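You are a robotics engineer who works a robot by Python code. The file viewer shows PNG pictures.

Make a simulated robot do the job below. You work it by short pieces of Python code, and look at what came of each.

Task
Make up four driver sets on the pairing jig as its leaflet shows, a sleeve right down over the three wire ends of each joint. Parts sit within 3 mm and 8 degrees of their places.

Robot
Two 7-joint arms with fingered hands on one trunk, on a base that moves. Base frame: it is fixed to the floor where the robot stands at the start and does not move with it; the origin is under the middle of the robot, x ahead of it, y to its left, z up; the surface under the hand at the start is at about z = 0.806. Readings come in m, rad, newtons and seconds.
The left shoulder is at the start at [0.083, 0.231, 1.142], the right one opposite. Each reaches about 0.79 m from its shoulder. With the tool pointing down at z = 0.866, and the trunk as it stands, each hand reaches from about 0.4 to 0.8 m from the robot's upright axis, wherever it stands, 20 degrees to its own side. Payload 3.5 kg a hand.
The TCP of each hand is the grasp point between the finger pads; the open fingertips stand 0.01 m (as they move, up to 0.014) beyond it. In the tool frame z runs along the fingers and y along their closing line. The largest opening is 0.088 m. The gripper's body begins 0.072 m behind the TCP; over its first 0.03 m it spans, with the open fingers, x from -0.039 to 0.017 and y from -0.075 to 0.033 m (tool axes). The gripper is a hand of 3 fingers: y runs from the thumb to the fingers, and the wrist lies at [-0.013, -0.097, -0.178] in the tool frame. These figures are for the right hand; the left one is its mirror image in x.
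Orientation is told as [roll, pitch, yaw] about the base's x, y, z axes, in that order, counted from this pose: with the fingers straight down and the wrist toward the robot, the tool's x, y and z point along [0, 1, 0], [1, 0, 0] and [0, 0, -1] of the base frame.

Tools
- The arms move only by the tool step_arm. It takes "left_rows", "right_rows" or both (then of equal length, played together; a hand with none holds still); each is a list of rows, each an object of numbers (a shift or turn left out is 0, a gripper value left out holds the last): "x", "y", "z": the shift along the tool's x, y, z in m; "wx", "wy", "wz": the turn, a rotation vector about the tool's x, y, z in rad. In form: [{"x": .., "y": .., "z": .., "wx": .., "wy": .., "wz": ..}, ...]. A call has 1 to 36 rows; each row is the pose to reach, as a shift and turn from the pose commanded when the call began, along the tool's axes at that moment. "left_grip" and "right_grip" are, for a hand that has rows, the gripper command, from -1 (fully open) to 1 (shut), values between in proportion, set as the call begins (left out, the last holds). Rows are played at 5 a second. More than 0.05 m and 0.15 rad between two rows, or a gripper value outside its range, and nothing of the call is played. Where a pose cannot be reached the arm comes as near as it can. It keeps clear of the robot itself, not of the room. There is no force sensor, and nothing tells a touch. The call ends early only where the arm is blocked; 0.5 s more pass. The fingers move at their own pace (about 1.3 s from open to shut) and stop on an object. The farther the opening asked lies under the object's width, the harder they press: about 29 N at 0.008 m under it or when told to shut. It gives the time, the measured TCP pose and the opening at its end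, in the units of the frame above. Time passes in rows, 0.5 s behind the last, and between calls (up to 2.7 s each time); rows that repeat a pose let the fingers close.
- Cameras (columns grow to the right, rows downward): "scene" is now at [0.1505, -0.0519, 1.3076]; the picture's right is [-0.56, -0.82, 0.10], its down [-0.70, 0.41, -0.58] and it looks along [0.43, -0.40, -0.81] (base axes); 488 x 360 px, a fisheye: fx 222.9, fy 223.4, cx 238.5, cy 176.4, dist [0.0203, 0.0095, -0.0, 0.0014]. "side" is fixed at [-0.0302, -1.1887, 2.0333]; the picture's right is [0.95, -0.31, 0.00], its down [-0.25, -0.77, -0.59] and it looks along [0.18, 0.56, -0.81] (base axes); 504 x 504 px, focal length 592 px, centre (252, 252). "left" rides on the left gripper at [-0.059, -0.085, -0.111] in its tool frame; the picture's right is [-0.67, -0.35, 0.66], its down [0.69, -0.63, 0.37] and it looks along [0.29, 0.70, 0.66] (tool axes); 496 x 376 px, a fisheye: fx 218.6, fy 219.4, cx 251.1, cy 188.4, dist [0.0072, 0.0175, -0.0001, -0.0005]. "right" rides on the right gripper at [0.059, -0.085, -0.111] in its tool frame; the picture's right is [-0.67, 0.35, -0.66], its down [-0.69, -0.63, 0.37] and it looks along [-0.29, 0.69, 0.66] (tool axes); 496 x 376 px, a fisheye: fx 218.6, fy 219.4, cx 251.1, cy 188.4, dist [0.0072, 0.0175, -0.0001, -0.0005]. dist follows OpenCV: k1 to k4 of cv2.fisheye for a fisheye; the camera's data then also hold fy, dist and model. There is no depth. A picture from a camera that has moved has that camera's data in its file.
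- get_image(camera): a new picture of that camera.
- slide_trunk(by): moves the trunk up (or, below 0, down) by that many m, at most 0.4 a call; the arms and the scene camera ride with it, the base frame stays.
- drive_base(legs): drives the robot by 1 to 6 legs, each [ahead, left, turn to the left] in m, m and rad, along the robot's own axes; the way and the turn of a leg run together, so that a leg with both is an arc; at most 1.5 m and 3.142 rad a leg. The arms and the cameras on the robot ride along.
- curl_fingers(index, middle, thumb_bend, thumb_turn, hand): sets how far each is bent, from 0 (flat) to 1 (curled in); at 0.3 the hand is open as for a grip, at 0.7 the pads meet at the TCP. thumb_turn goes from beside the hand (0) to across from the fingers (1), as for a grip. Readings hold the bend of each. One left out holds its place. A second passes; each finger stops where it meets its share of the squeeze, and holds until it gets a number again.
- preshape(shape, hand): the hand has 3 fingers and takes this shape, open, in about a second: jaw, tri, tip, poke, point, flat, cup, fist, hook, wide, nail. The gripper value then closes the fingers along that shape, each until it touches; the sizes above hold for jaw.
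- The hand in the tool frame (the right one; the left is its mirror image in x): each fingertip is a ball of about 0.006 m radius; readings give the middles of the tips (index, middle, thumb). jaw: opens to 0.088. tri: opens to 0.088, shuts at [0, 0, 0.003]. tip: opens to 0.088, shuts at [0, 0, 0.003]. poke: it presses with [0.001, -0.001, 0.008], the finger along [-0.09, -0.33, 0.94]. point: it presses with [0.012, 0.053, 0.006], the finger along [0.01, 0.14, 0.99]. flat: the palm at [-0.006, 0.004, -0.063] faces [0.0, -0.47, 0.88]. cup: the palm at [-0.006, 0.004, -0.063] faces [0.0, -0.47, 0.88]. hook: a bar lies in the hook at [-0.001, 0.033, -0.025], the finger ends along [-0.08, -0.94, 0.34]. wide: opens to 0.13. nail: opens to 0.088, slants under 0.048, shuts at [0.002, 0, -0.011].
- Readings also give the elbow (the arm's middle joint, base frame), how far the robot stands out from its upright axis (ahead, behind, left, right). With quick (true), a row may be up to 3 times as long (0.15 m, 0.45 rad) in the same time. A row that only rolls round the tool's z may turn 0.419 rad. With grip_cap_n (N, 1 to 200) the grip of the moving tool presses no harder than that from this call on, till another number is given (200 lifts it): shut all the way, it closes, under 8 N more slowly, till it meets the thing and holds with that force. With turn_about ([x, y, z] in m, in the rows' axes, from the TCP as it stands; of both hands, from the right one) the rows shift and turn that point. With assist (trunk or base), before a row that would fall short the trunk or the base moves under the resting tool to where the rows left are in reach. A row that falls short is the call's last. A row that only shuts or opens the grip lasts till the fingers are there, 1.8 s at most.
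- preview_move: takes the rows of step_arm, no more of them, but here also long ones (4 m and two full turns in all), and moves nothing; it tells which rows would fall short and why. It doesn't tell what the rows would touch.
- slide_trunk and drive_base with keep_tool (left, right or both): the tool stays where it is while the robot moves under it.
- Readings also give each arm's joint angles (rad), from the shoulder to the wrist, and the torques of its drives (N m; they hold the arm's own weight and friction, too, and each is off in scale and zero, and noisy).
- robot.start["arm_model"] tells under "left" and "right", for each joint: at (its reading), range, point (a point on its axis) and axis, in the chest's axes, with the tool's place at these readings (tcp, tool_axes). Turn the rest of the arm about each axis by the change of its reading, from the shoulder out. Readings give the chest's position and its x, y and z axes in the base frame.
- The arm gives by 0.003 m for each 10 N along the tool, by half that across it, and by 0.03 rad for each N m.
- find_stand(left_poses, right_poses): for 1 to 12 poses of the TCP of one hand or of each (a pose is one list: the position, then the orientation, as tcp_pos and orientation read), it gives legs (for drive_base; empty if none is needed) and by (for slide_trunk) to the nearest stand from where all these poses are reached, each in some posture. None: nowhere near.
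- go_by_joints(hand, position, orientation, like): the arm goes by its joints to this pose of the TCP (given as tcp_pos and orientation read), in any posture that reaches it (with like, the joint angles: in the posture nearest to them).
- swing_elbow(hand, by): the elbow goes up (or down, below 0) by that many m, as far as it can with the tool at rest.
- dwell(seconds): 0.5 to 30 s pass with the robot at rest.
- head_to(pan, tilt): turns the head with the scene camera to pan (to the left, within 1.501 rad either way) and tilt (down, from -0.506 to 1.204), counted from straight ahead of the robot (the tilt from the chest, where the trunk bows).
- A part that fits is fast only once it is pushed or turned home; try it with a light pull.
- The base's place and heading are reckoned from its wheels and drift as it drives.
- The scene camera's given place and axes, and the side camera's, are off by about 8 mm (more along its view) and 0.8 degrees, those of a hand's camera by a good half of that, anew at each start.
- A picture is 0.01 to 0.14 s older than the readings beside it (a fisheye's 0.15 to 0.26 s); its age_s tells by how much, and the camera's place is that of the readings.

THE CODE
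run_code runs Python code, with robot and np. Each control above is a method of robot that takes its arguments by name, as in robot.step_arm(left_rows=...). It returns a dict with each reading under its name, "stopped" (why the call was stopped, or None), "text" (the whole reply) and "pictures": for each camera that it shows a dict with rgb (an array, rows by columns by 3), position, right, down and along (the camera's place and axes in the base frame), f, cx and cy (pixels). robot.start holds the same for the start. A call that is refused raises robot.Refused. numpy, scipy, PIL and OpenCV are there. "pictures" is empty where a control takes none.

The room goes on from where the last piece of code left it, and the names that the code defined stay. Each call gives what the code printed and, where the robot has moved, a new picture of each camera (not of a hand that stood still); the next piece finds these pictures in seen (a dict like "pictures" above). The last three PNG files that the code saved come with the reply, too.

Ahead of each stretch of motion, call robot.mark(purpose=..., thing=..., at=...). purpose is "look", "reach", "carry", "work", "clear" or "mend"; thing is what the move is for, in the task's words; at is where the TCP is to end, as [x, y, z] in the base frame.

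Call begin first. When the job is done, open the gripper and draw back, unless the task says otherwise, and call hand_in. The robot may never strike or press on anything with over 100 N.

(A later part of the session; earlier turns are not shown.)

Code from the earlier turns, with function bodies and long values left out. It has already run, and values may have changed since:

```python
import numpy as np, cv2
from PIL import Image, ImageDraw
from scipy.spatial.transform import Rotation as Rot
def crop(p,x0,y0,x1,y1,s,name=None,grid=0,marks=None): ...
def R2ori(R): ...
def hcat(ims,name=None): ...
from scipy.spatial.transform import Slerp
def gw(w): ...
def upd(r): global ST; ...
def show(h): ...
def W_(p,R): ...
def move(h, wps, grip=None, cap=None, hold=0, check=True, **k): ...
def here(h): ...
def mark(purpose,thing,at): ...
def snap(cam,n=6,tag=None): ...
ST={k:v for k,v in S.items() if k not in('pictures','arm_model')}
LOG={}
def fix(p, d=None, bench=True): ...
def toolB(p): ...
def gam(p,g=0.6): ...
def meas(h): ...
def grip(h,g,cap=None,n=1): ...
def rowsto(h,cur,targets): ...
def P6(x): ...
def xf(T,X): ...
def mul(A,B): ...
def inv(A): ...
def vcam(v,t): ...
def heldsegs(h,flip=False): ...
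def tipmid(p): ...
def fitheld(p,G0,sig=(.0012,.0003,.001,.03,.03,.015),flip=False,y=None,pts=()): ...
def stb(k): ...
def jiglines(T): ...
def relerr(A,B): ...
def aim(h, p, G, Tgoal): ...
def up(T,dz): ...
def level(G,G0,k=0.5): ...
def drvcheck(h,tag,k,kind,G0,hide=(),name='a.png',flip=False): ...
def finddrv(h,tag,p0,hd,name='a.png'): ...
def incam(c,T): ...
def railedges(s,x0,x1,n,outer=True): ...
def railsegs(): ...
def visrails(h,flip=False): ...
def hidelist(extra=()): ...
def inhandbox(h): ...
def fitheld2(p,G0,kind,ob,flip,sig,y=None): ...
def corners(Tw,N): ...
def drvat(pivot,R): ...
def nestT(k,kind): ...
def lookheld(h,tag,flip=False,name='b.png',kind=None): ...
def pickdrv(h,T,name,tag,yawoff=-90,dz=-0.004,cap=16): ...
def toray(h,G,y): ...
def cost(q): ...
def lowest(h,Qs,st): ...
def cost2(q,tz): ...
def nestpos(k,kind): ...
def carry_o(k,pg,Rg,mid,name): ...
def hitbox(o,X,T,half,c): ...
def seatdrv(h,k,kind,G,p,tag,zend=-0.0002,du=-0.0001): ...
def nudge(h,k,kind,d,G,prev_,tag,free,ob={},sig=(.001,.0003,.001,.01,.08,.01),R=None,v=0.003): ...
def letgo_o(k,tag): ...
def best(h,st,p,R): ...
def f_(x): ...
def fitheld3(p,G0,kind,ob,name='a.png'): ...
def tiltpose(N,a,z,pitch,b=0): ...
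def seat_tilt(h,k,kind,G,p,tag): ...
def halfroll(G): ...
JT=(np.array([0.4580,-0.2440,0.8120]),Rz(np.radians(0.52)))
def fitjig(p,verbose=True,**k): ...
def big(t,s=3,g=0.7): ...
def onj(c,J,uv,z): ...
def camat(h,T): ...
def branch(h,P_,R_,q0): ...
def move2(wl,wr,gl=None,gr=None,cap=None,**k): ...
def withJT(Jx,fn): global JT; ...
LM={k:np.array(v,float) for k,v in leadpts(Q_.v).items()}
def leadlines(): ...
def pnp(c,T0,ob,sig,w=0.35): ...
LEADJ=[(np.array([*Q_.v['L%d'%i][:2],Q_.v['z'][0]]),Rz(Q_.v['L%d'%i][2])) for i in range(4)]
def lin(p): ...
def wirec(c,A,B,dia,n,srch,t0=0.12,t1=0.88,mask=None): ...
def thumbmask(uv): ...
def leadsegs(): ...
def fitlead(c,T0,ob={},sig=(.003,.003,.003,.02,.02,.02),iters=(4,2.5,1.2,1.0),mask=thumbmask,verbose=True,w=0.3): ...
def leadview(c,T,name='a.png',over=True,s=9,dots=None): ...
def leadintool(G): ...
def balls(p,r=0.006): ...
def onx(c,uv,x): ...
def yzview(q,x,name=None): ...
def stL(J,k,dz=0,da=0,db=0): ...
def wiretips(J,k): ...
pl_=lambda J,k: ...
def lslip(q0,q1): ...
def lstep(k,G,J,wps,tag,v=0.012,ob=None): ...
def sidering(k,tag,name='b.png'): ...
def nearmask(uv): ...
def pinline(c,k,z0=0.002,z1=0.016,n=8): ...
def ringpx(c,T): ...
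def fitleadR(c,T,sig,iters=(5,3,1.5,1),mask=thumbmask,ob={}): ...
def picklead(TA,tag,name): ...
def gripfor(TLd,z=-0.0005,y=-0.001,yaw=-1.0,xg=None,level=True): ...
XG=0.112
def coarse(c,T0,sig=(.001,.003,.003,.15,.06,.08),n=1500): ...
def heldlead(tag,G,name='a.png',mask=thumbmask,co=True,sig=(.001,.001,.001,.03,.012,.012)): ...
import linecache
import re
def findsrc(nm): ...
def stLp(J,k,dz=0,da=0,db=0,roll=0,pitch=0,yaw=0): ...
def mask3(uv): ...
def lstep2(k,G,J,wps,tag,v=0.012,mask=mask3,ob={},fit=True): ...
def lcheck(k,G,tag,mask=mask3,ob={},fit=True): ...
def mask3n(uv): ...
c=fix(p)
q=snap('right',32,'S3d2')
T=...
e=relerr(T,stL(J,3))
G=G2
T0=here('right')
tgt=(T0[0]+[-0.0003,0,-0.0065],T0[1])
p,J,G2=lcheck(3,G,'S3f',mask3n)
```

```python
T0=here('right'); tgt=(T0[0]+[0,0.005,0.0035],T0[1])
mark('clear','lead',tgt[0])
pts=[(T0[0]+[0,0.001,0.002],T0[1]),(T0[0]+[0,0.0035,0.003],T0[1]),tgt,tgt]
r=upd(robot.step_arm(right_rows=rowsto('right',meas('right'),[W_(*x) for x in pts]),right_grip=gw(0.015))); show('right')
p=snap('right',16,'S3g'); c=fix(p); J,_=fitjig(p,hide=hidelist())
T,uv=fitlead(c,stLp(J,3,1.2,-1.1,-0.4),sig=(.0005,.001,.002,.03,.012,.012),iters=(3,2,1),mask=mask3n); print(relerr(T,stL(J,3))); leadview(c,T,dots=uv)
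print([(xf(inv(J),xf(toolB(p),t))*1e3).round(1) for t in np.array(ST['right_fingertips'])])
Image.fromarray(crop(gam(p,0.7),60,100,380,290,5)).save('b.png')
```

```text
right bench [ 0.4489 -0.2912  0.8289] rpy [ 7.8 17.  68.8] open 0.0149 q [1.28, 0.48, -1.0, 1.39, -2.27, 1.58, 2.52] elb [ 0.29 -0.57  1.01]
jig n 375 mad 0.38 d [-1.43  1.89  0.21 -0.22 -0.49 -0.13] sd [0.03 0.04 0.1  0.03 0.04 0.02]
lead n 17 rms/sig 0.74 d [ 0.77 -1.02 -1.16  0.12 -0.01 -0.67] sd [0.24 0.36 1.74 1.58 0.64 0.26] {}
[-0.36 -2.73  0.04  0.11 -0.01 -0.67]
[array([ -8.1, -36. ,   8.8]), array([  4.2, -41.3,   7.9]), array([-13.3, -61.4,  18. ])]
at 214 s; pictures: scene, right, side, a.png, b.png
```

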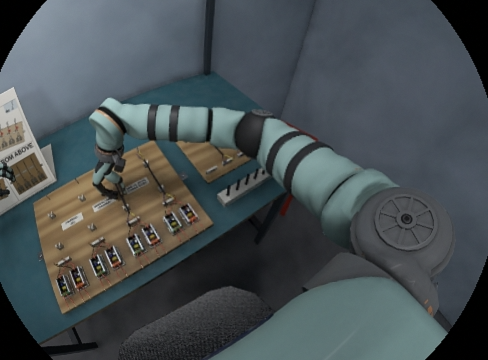

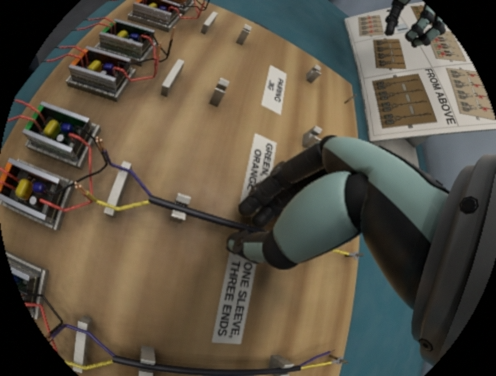

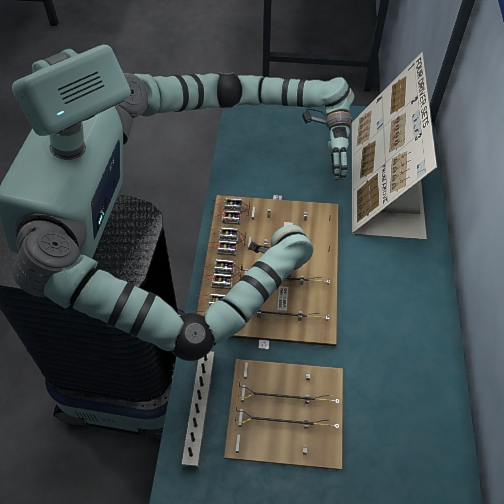

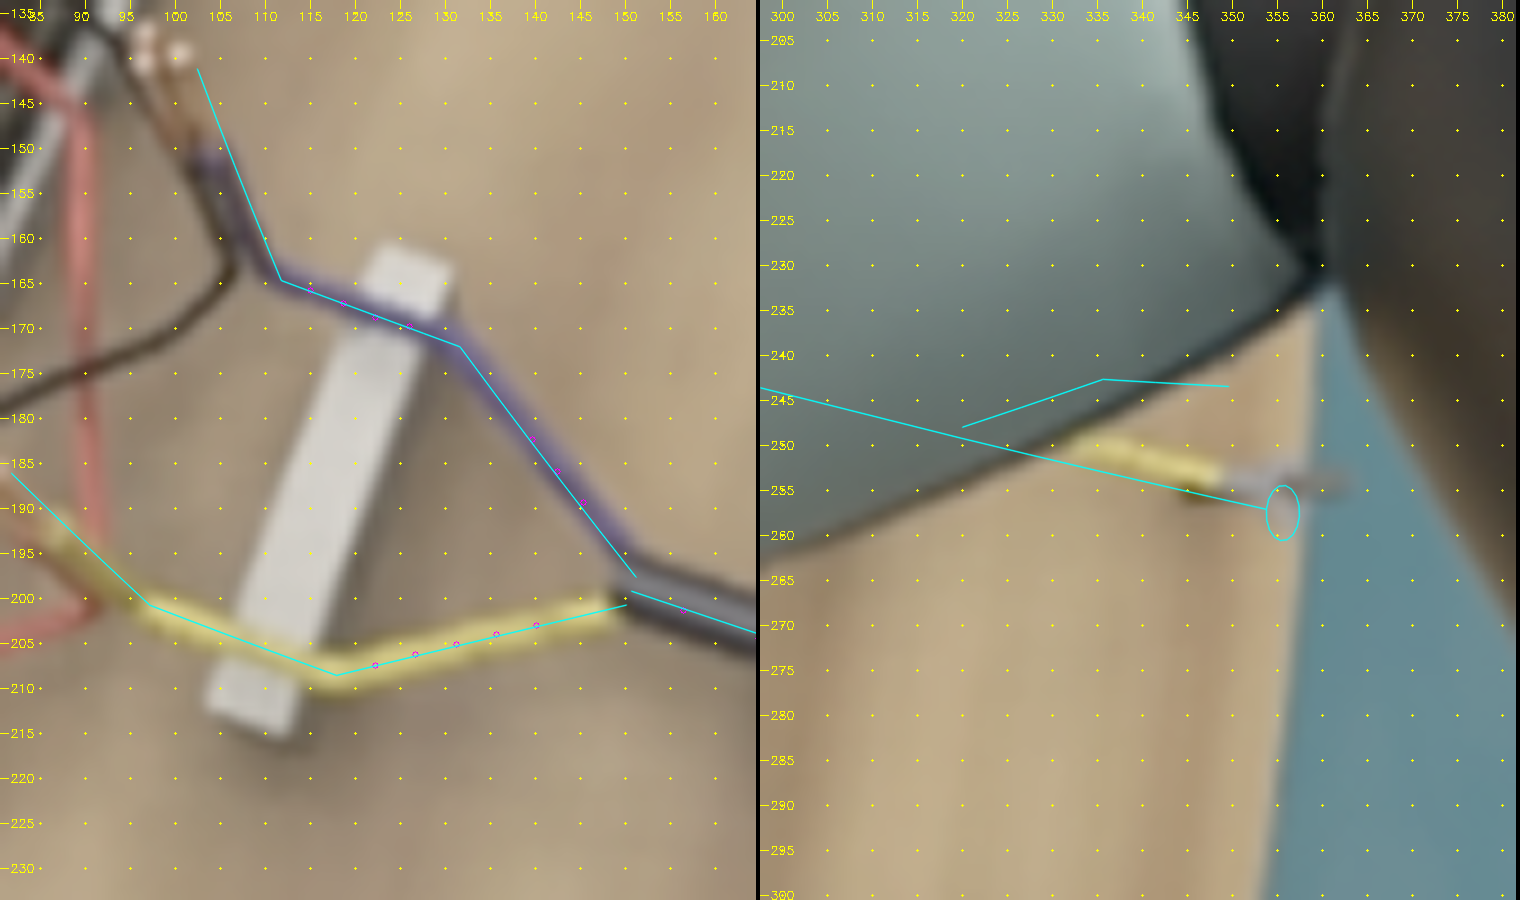

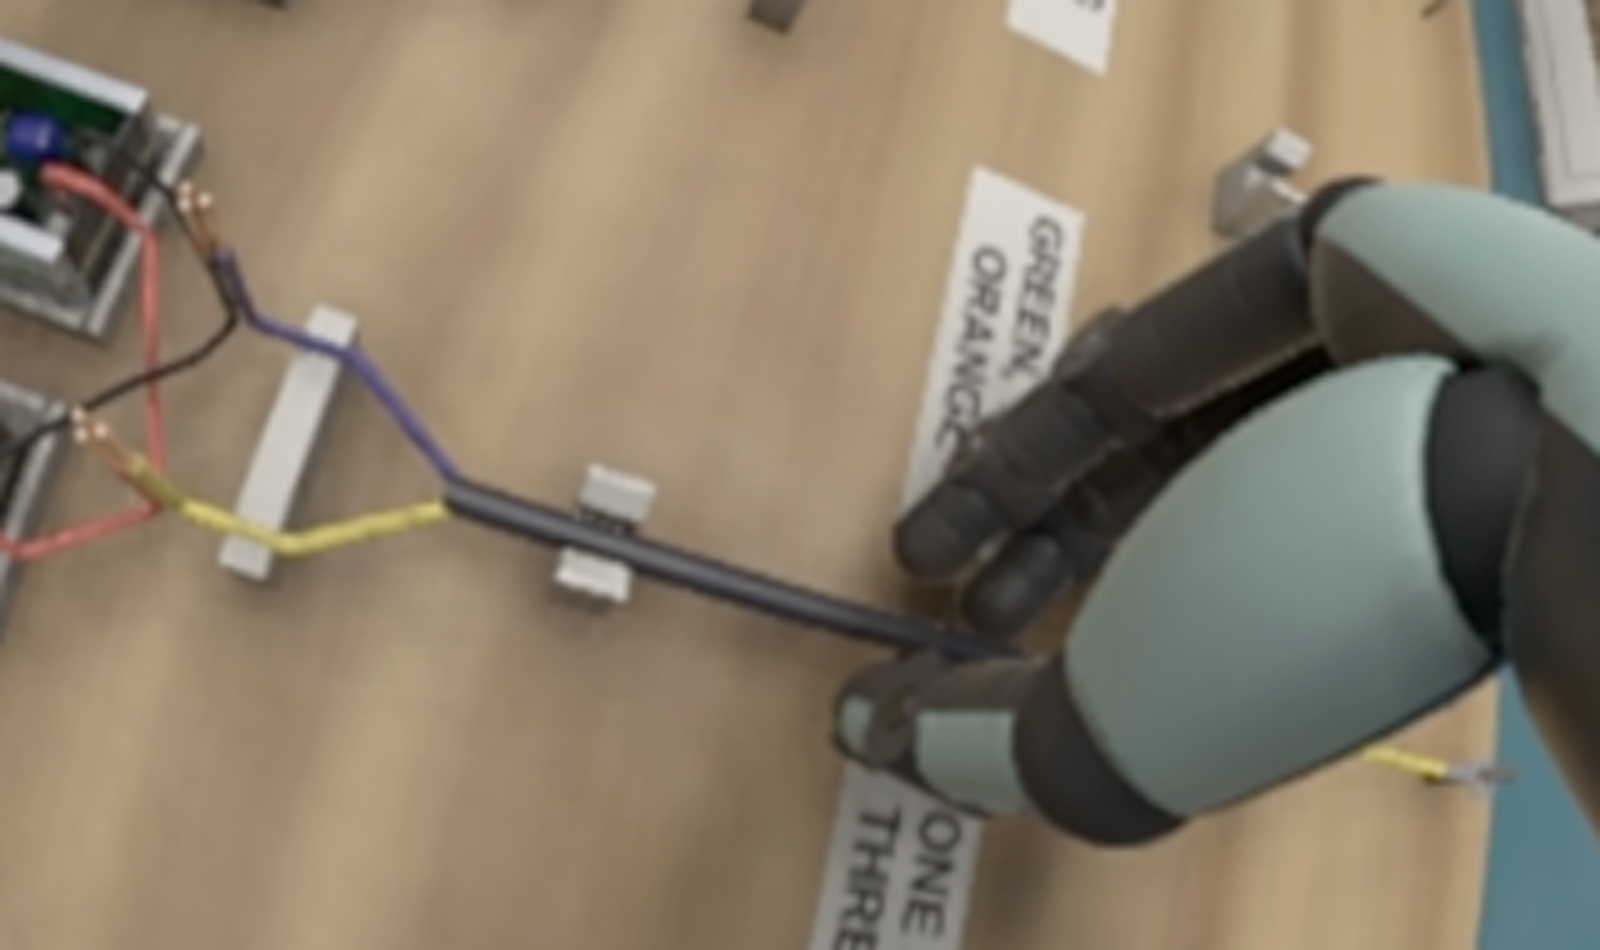

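```python
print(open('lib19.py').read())
for i in (1,2): print(i,LEADJ[i][0].round(4),np.degrees(Rot.from_matrix(LEADJ[i][1]).as_euler('xyz')).round(2))
ks=sorted([k for k in linecache.cache if re.match(r'code\d+',k)],key=lambda s:int(re.findall(r'\d+',s)[0])); print(ks[-25:])
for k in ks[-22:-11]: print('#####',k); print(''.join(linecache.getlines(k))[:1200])
```

```text
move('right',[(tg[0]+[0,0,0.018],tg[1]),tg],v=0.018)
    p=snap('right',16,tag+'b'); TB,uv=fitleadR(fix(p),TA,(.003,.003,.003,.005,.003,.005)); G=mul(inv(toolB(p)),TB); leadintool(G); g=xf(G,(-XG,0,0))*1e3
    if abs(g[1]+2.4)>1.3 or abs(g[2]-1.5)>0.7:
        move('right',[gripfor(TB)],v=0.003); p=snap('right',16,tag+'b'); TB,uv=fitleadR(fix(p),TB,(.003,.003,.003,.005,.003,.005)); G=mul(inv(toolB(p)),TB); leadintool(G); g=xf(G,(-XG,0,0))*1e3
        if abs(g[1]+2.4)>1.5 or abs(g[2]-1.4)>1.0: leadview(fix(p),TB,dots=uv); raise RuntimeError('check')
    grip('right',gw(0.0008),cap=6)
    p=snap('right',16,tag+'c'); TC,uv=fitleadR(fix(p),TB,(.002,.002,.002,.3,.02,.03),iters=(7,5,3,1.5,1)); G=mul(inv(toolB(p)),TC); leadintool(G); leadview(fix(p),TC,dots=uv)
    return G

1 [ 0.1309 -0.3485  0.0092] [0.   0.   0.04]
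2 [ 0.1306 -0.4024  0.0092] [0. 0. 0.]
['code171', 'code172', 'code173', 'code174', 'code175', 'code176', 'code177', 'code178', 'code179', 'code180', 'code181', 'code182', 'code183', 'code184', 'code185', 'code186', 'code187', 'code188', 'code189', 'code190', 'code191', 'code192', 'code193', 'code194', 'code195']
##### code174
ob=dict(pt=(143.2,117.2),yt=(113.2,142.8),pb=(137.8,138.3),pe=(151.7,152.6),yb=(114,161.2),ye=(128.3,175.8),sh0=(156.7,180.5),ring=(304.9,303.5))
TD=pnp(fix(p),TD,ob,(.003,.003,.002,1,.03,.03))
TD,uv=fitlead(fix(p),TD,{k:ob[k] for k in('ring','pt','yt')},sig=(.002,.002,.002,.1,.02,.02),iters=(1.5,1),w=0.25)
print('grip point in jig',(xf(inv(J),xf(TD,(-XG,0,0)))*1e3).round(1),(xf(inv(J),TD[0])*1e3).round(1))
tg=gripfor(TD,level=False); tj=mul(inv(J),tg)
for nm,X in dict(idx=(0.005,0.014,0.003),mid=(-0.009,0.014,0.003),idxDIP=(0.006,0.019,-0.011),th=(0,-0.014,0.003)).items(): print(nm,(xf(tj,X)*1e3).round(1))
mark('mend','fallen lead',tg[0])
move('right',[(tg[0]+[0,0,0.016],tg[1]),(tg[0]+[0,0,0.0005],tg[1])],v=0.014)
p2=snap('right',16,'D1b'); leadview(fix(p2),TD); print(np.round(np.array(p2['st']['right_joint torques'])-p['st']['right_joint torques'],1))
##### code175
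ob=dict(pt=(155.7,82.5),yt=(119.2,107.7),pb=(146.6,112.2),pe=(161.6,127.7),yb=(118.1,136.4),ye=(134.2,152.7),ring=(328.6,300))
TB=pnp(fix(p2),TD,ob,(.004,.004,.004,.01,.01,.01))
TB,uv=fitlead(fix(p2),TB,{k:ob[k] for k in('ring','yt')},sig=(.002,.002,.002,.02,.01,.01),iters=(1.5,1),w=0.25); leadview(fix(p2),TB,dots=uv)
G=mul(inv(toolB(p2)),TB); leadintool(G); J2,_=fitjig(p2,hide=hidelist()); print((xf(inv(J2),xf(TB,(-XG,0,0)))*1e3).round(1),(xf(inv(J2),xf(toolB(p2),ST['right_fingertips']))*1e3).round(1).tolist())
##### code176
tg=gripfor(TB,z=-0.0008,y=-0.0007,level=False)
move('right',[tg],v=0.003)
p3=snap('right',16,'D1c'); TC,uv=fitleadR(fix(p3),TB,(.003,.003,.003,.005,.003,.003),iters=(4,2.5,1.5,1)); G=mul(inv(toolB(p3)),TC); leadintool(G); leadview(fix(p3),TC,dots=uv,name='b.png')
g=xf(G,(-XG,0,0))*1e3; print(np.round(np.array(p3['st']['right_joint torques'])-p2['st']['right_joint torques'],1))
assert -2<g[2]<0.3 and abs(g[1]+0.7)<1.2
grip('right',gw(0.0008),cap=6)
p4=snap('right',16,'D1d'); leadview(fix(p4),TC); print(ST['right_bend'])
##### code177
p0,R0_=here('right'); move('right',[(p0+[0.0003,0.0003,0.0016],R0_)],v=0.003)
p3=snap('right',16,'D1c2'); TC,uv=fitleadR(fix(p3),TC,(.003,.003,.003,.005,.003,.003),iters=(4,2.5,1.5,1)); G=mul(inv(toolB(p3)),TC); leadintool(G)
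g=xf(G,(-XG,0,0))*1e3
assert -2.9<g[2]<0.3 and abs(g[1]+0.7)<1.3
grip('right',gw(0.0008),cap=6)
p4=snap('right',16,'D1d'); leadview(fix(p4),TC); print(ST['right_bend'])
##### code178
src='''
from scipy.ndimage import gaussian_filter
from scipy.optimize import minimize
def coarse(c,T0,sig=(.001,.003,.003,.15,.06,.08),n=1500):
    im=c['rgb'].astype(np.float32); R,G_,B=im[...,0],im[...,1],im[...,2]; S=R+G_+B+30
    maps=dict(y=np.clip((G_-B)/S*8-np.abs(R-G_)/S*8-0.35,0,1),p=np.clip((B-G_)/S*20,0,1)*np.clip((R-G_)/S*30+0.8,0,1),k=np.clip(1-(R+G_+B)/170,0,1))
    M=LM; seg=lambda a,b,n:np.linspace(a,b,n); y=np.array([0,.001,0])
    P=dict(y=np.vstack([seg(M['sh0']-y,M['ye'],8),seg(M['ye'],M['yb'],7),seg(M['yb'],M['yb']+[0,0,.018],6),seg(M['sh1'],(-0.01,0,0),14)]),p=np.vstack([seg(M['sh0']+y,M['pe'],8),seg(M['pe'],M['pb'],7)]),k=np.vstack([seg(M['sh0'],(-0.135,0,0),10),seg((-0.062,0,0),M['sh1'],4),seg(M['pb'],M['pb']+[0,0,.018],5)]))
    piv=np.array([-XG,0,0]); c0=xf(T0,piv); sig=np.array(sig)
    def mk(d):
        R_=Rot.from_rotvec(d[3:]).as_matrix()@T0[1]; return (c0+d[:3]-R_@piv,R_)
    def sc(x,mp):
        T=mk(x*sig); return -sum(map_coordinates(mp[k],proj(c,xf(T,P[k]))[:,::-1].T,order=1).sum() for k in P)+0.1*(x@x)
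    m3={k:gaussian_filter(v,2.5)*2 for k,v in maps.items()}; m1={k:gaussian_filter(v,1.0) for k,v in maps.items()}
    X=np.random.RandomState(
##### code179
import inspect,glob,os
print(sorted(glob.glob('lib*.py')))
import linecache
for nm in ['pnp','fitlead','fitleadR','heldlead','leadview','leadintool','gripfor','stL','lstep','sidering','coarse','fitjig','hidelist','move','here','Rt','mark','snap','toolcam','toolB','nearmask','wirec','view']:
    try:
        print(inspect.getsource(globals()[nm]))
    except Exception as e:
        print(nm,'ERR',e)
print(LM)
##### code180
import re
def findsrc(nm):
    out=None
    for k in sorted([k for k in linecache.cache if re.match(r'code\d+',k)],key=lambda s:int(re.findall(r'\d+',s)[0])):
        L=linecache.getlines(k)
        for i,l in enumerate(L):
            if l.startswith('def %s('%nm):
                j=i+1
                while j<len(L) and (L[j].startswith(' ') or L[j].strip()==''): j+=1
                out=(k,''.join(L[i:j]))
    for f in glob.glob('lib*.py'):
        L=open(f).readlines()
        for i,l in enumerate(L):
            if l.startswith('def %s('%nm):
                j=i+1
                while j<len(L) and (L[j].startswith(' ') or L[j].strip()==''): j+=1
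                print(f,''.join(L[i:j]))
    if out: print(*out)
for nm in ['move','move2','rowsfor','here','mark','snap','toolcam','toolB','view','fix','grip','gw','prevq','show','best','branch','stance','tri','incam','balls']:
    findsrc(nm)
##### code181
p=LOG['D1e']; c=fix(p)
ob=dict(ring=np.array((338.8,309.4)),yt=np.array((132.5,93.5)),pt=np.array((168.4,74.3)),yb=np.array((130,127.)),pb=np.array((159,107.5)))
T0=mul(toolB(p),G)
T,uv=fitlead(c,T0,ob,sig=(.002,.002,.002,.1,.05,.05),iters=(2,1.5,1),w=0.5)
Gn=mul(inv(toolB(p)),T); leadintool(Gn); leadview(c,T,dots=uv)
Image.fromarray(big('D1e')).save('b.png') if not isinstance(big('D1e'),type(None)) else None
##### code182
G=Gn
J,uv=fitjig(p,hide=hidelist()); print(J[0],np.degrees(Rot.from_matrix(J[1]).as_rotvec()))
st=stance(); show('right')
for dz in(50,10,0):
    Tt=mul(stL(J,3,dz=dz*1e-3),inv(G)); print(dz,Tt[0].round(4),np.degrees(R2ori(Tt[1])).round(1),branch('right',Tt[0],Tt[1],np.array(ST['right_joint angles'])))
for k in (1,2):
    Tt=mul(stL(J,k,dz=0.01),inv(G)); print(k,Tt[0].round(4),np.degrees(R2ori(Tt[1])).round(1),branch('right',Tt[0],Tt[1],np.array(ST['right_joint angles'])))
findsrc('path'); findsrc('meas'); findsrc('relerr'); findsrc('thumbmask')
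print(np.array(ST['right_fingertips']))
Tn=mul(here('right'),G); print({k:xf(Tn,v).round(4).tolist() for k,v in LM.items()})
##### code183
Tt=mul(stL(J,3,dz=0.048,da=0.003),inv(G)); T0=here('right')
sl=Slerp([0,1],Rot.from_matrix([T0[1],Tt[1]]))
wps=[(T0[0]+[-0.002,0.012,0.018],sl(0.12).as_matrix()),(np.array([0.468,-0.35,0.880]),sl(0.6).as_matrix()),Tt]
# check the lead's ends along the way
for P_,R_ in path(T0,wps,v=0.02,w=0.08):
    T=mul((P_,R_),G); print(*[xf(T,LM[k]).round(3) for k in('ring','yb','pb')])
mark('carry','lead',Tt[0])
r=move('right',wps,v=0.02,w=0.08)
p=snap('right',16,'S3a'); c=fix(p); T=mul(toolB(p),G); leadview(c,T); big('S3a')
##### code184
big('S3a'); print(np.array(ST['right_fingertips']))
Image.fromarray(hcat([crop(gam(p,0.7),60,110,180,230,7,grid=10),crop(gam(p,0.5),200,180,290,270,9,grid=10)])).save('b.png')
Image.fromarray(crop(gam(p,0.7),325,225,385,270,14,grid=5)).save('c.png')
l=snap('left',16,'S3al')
at 214 s; pictures: none, as the robot has not moved
```

```python
s_=open('lib19.py').read(); print(s_[:s_.find("move('right',[(tg[0]+[0,0,0.018]")][-1500:])
TA=mul(JT,LEADJ[1]); tg=gripfor(TA,z=-0.0008,y=-0.0007); print(tg[0],np.degrees(R2ori(tg[1])),branch('right',tg[0],tg[1],np.array(ST['right_joint angles'])))
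TA=mul(JT,LEADJ[2]); tg=gripfor(TA,z=-0.0008,y=-0.0007); print(tg[0],np.degrees(R2ori(tg[1])),branch('right',tg[0],tg[1],np.array(ST['right_joint angles'])))
print([k for k in LOG if k[0] in 'LD'])
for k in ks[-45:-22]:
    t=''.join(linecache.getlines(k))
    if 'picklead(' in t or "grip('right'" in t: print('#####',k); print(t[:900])
```

```text
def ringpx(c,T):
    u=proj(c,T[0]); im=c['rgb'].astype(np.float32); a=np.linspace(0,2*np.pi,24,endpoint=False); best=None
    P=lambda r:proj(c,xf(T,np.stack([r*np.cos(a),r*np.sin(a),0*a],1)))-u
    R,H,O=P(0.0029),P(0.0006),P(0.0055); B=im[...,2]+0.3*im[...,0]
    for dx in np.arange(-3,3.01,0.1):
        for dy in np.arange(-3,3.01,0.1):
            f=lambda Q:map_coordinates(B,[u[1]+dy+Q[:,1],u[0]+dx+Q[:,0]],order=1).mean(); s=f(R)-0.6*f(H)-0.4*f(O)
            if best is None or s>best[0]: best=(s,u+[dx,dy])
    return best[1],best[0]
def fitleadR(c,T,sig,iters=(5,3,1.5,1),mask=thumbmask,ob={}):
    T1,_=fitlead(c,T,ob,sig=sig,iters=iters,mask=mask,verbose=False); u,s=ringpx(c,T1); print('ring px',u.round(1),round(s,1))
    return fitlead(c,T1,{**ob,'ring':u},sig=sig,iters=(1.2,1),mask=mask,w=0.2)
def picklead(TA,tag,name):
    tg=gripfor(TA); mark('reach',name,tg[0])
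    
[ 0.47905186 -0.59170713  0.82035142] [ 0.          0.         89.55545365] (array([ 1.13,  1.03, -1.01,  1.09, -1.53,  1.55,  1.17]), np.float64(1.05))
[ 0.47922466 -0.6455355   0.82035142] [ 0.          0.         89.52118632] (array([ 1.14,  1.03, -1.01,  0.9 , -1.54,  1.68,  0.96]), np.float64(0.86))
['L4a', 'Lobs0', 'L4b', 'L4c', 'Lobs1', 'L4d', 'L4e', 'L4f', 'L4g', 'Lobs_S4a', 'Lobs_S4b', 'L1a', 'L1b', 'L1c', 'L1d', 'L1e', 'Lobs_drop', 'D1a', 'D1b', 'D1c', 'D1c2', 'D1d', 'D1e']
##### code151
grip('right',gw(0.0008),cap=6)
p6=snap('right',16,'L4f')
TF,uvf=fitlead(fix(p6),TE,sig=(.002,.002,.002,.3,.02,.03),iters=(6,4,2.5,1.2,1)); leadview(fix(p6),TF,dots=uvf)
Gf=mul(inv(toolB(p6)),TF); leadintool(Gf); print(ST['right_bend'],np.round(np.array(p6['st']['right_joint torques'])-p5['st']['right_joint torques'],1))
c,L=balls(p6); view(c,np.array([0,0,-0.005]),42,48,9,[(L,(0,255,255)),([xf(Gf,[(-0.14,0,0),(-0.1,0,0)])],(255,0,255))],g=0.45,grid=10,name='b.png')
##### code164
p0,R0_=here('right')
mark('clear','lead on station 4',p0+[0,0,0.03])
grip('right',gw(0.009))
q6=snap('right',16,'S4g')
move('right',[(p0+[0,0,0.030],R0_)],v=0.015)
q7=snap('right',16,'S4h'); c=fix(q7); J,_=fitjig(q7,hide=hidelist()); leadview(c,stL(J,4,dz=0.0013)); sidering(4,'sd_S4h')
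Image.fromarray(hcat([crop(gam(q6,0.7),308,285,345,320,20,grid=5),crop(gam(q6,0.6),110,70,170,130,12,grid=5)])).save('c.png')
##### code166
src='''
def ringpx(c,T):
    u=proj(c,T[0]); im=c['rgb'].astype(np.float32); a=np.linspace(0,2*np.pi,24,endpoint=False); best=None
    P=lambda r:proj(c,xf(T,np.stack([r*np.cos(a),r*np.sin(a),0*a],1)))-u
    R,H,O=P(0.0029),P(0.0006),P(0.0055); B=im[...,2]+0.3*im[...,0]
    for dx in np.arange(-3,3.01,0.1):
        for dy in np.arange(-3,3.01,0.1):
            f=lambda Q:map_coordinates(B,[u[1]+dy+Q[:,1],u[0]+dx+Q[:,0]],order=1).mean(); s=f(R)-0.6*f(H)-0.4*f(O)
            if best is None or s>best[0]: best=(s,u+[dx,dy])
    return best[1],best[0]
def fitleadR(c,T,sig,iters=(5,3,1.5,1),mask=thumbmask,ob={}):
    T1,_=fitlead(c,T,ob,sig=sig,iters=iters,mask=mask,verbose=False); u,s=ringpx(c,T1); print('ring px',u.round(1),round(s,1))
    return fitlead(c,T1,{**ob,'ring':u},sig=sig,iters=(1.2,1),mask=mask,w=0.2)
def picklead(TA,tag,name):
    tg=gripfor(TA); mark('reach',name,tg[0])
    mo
at 214 s; pictures: none, as the robot has not moved
```

```python
def maskB(uv): return thumbmask(uv)
T0=here('right'); TA=mul(JT,LEADJ[1]); tg=gripfor(TA,z=-0.0008,y=-0.0007); sl=Slerp([0,1],Rot.from_matrix([T0[1],tg[1]]))
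wps=[(T0[0]+[0,0.002,0.018],T0[1]),(T0[0]+[0.002,-0.012,0.038],sl(0.05).as_matrix()),(tg[0]+[-0.003,0.04,0.042],sl(0.95).as_matrix()),(tg[0]+[0,0,0.021],tg[1])]
mark('reach','lead',tg[0])
move('right',wps,v=0.035,grip=gw(0.0165))
p=snap('right',16,'L2a'); c=fix(p)
TB,uv=fitleadR(c,TA,(.003,.003,.003,.005,.003,.008),iters=(6,4,2,1)); G=mul(inv(toolB(p)),TB); leadintool(G); leadview(c,TB,dots=uv); print(relerr(TB,TA))
```

```text
right bench [ 0.481  -0.5917  0.8403] rpy [ 0.1 -0.1 89.6] open 0.017 q [1.06, 1.02, -0.8, 1.15, -1.71, 1.68, 1.21] elb [ 0.2  -0.72  1.04]
ring px [314.6 297.8] 31.4
lead n 44 rms/sig 0.79 d [-0.28  0.53 -0.88  0.13  0.08 -0.  ] sd [0.16 0.19 0.29 0.29 0.16 0.12] {'ring': [0.2, -0.1]}
grip point in tool [ 0.86  0.26 17.55] turn [-0.06 -0.09 -1.25] ring [-111.12    2.7    17.37]
[0.11 1.54 1.46 0.2  0.05 0.27]
at 218 s; pictures: scene, right, side, a.png
```

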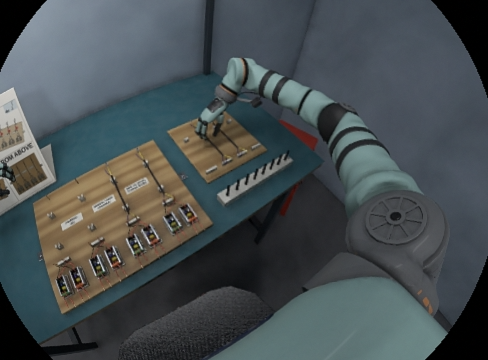

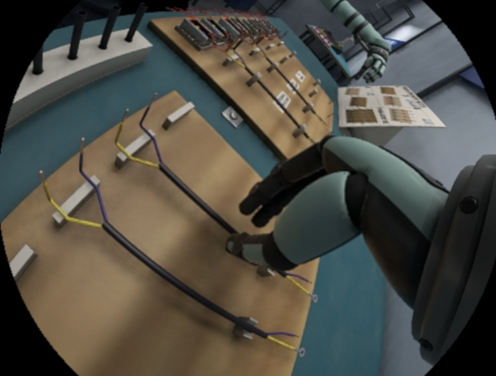

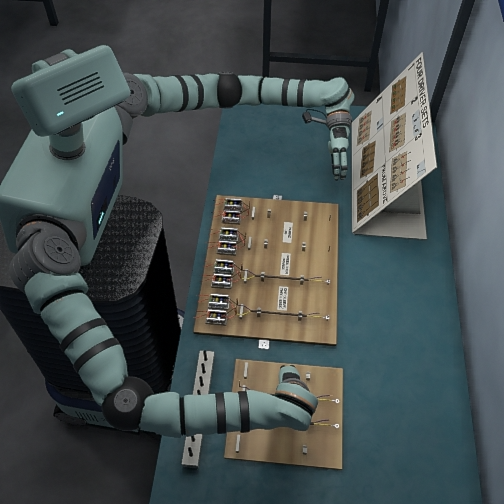

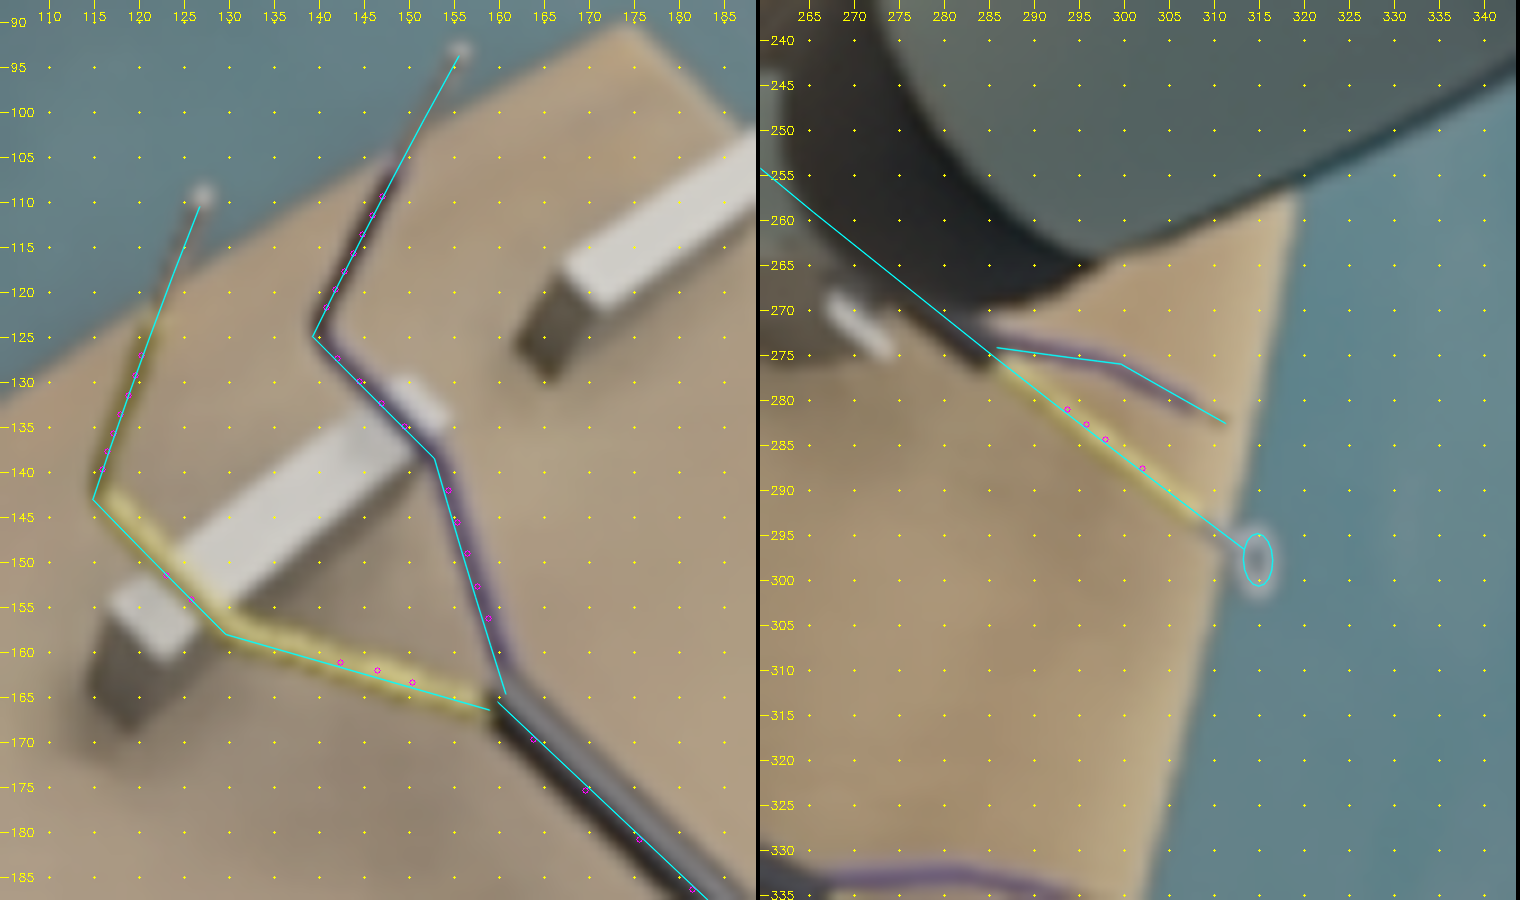

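```python
def pick2(TB,tag,cap=4,zt=-0.8):
    tg=gripfor(TB,z=zt*1e-3,y=-0.0007); move('right',[tg],v=0.012)
    for it in range(2):
        p=snap('right',16,tag+'b'); TB,uv=fitleadR(fix(p),TB,(.003,.003,.003,.005,.003,.005),iters=(4,2.5,1.5,1)); G=mul(inv(toolB(p)),TB); leadintool(G); g=xf(G,(-XG,0,0))*1e3
        if abs(g[1]+0.7)<1.3 and -1.9<g[2]<0.1: break
        if it==1: leadview(fix(p),TB,dots=uv); raise RuntimeError('check')
        move('right',[gripfor(TB,z=zt*1e-3,y=-0.0007)],v=0.003)
    grip('right',gw(0.0008),cap=cap)
    p=snap('right',16,tag+'c'); c=fix(p); TC=coarse(c,TB); TC,uv=fitleadR(c,TC,(.001,.001,.001,.03,.012,.012),iters=(2,1.5,1)); G=mul(inv(toolB(p)),TC); leadintool(G); leadview(c,TC,dots=uv)
    return p,G
p,G=pick2(TB,'L2')
```

```text
right bench [ 0.48   -0.5908  0.8224] rpy [-0.1  0.1 90. ] open 0.017 q [1.04, 1.0, -0.81, 1.13, -1.71, 1.65, 1.19] elb [ 0.2  -0.72  1.03]
ring px [329.4 299.4] 32.0
lead n 46 rms/sig 0.84 d [-0.01  0.18 -0.36  0.12  0.14  0.09] sd [0.17 0.19 0.26 0.27 0.15 0.12] {'ring': [0.2, -0.1]}
grip point in tool [ 0.44 -1.91 -0.04] turn [-0.41  0.29 -0.81] ring [-111.55   -0.34    0.53]
right bench [ 0.48   -0.5908  0.8225] rpy [-0.1  0.1 90. ] open 0.0002 q [1.04, 1.0, -0.81, 1.14, -1.71, 1.65, 1.19] elb [ 0.2  -0.72  1.03]
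[[0.0055, 0.0036, 0.0029], [-0.0081, 0.0057, 0.0029], [-0.0007, -0.0078, 0.0023]]
ring px [330.4 294.4] 33.0
lead n 42 rms/sig 0.77 d [ 0.13 -0.42  0.61 -0.67 -0.16 -0.08] sd [0.19 0.22 0.3  0.52 0.19 0.16] {'ring': [0.0, -0.0]}
grip point in tool [ 0.02 -3.3  -2.56] turn [ 1.02  1.61 -4.18] ring [-111.64    4.84    0.65]
at 220 s; pictures: scene, right, side, a.png
```

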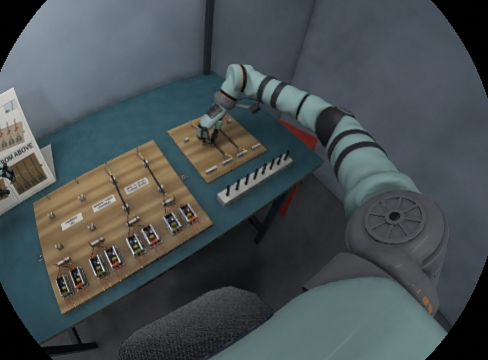

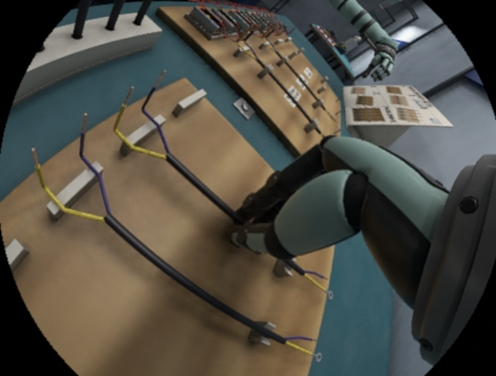

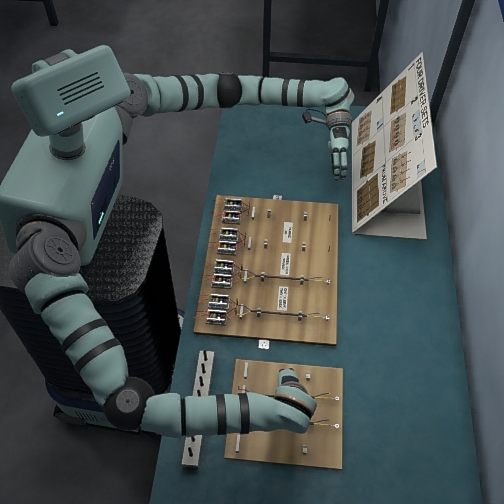

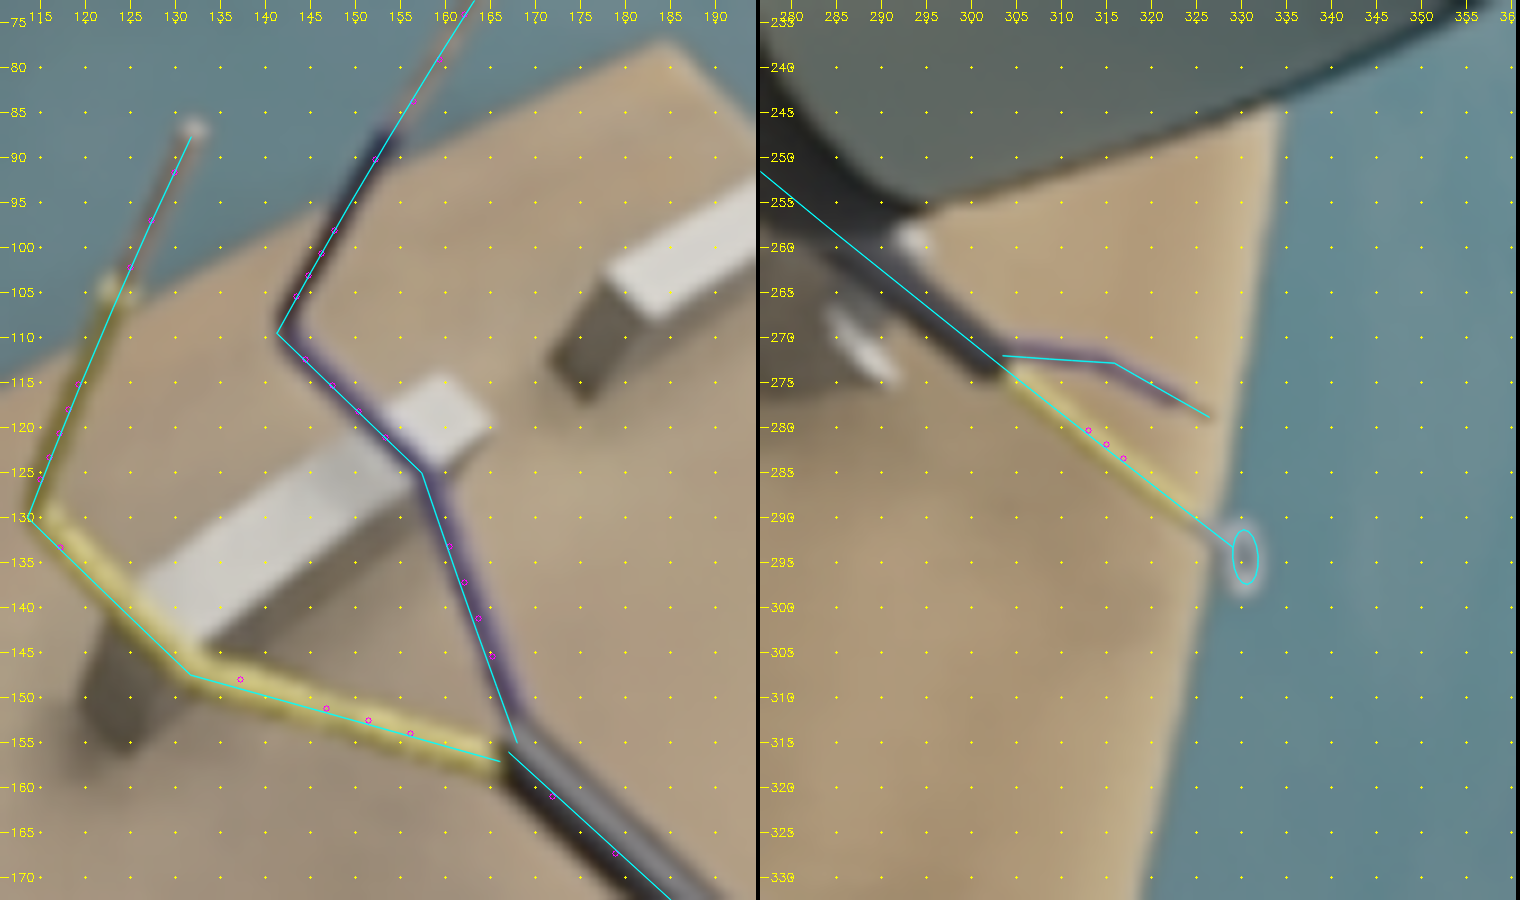

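```python
T0=here('right'); Tt=mul(stLp(JT,2,50,6,0,0,0.5),inv(G)); sl=Slerp([0,1],Rot.from_matrix([T0[1],Tt[1]]))
print(Tt[0],np.degrees(R2ori(Tt[1])),branch('right',Tt[0],Tt[1],np.array(ST['right_joint angles'])))
wps=[(T0[0]+[0,0,0.02],T0[1]),(np.array([T0[0][0]-0.002,T0[0][1]+0.05,0.878]),sl(0.15).as_matrix()),(np.array([0.470,-0.27,0.883]),sl(0.8).as_matrix()),Tt]
mark('carry','lead',Tt[0])
move('right',wps,v=0.032,w=0.06)
p=snap('right',16,'S2a'); c=fix(p); T=coarse(c,mul(toolB(p),G)); leadview(c,T); print(np.array(ST['right_fingertips']))
```

```text
[ 0.45902638 -0.19058634  0.87398173] [-1.06942458 -1.04552875 86.3444302 ] (array([ 1.16,  0.13, -0.59,  1.28, -2.56,  1.67,  2.01]), np.float64(0.31))
right bench [ 0.4568 -0.1906  0.875 ] rpy [-1.  -1.3 86.4] open 0.0002 q [1.31, 0.32, -0.9, 1.34, -2.16, 1.38, 2.24] elb [ 0.29 -0.53  1.01]
[[ 0.0051  0.0029  0.003 ]
 [-0.0081  0.0057  0.0029]
 [-0.0007 -0.0078  0.0023]]
at 224 s; pictures: scene, right, side, a.png
```

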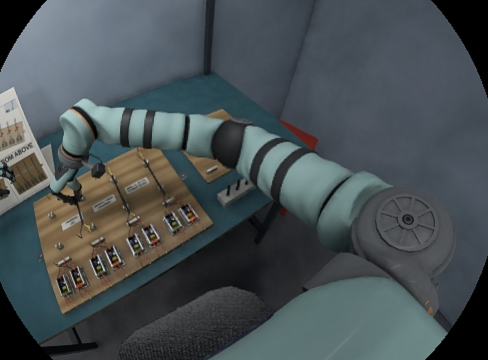

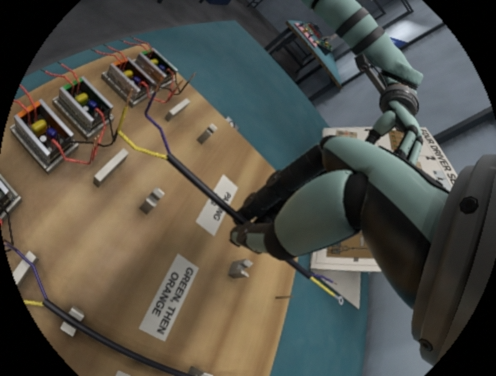

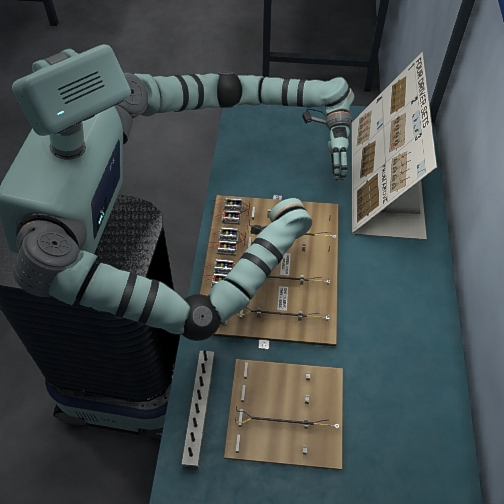

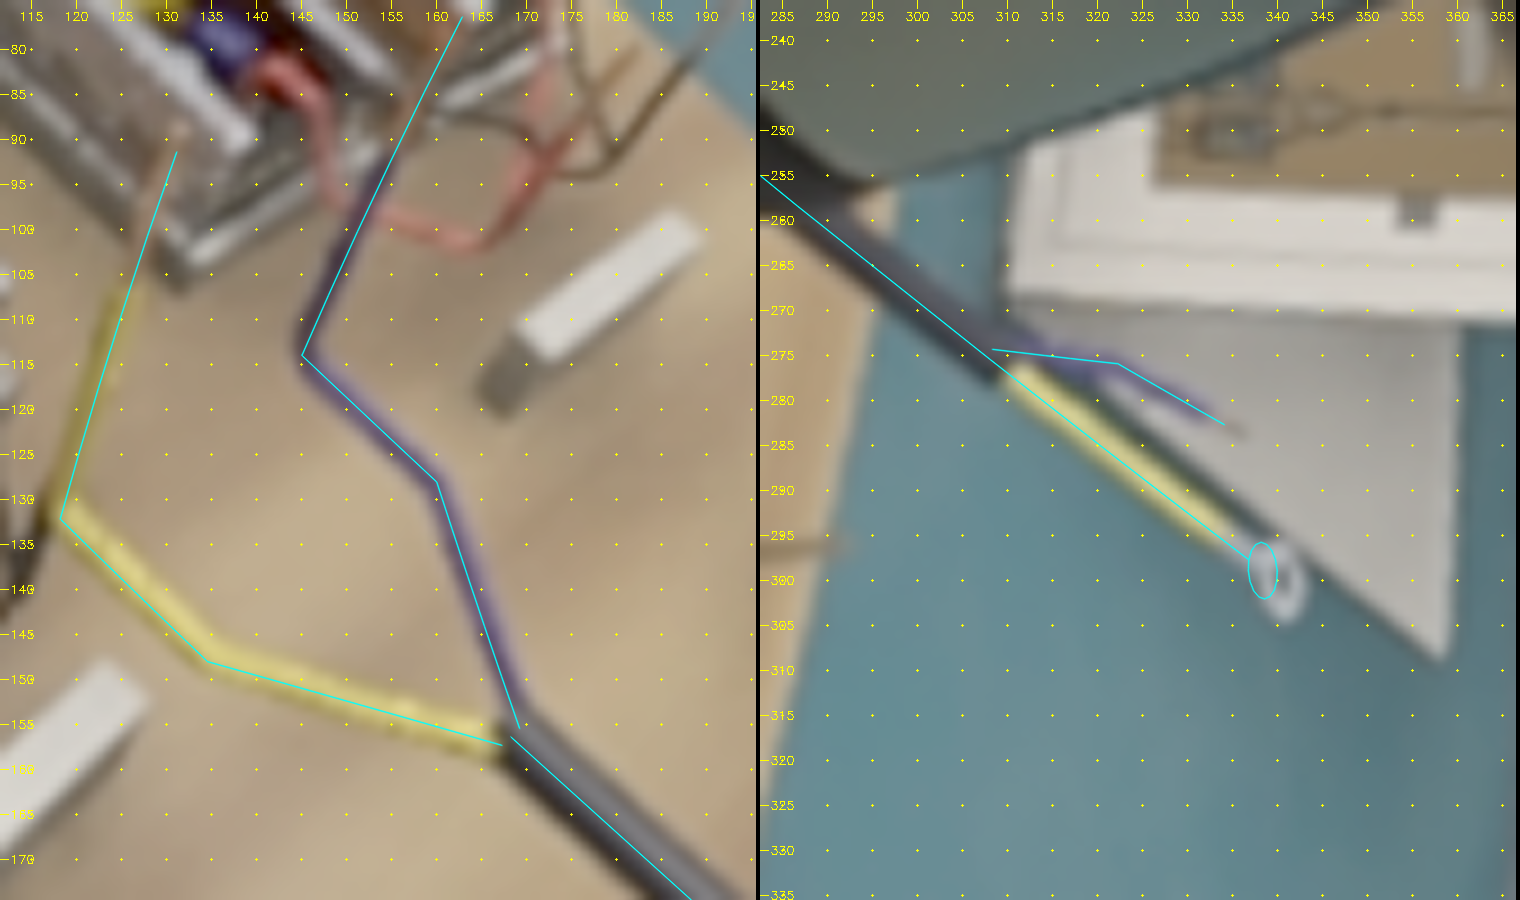

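```python
T,uv=fitlead(c,T,dict(ring=np.array((340.4,300.1)),yt=np.array((131.7,89.2)),pb=np.array((144.8,114.3))),sig=(.002,.002,.002,.03,.03,.03),iters=(2,1.5,1),w=0.4)
T,uv=fitleadR(c,T,(.001,.001,.001,.03,.012,.012),iters=(1.5,1),ob=dict(yt=np.array((131.7,89.2))))
G=mul(inv(toolB(p)),T); leadintool(G); leadview(c,T,dots=uv)
J,_=fitjig(p,hide=hidelist()); print(relerr(T,stL(J,2)))
Tt=mul(stLp(J,2,13,-0.5,-0.4,0,0.5),inv(G)); print(Tt[0],np.degrees(R2ori(Tt[1])),branch('right',Tt[0],Tt[1],np.array(ST['right_joint angles'])))
l=snap('left',16,'S2al'); big('S2al')
```

```text
lead n 57 rms/sig 0.90 d [-0.49 -0.88  1.3  -1.59 -0.66 -0.57] sd [0.21 0.24 0.3  0.31 0.21 0.18] {'ring': [0.2, -0.0], 'yt': [-0.4, -0.1], 'pb': [-0.3, -0.2]}
ring px [340.5 299.9] 52.9
lead n 54 rms/sig 0.91 d [ 0.04  0.13 -0.14 -0.    0.13  0.1 ] sd [0.19 0.19 0.24 0.24 0.17 0.15] {'yt': [-0.2, -0.2], 'ring': [-0.0, 0.0]}
grip point in tool [ 0.21 -3.31 -3.85] turn [ 1.7  -3.74 -0.5 ] ring [-111.55   -2.22  -11.13]
jig n 270 mad 0.30 d [-3.03  0.77  0.46 -0.1  -0.47 -0.24] sd [0.03 0.06 0.11 0.05 0.05 0.03]
[ 6.6  -6.89 59.83 -0.36 -4.25 -3.4 ]
[ 0.44894789 -0.1907496   0.83737134] [ 3.77591944 -1.58391591 89.72680205] (array([ 1.27,  0.26, -0.91,  1.17, -2.08,  1.39,  2.06]), np.float64(0.66))
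at 224 s; pictures: a.png
```

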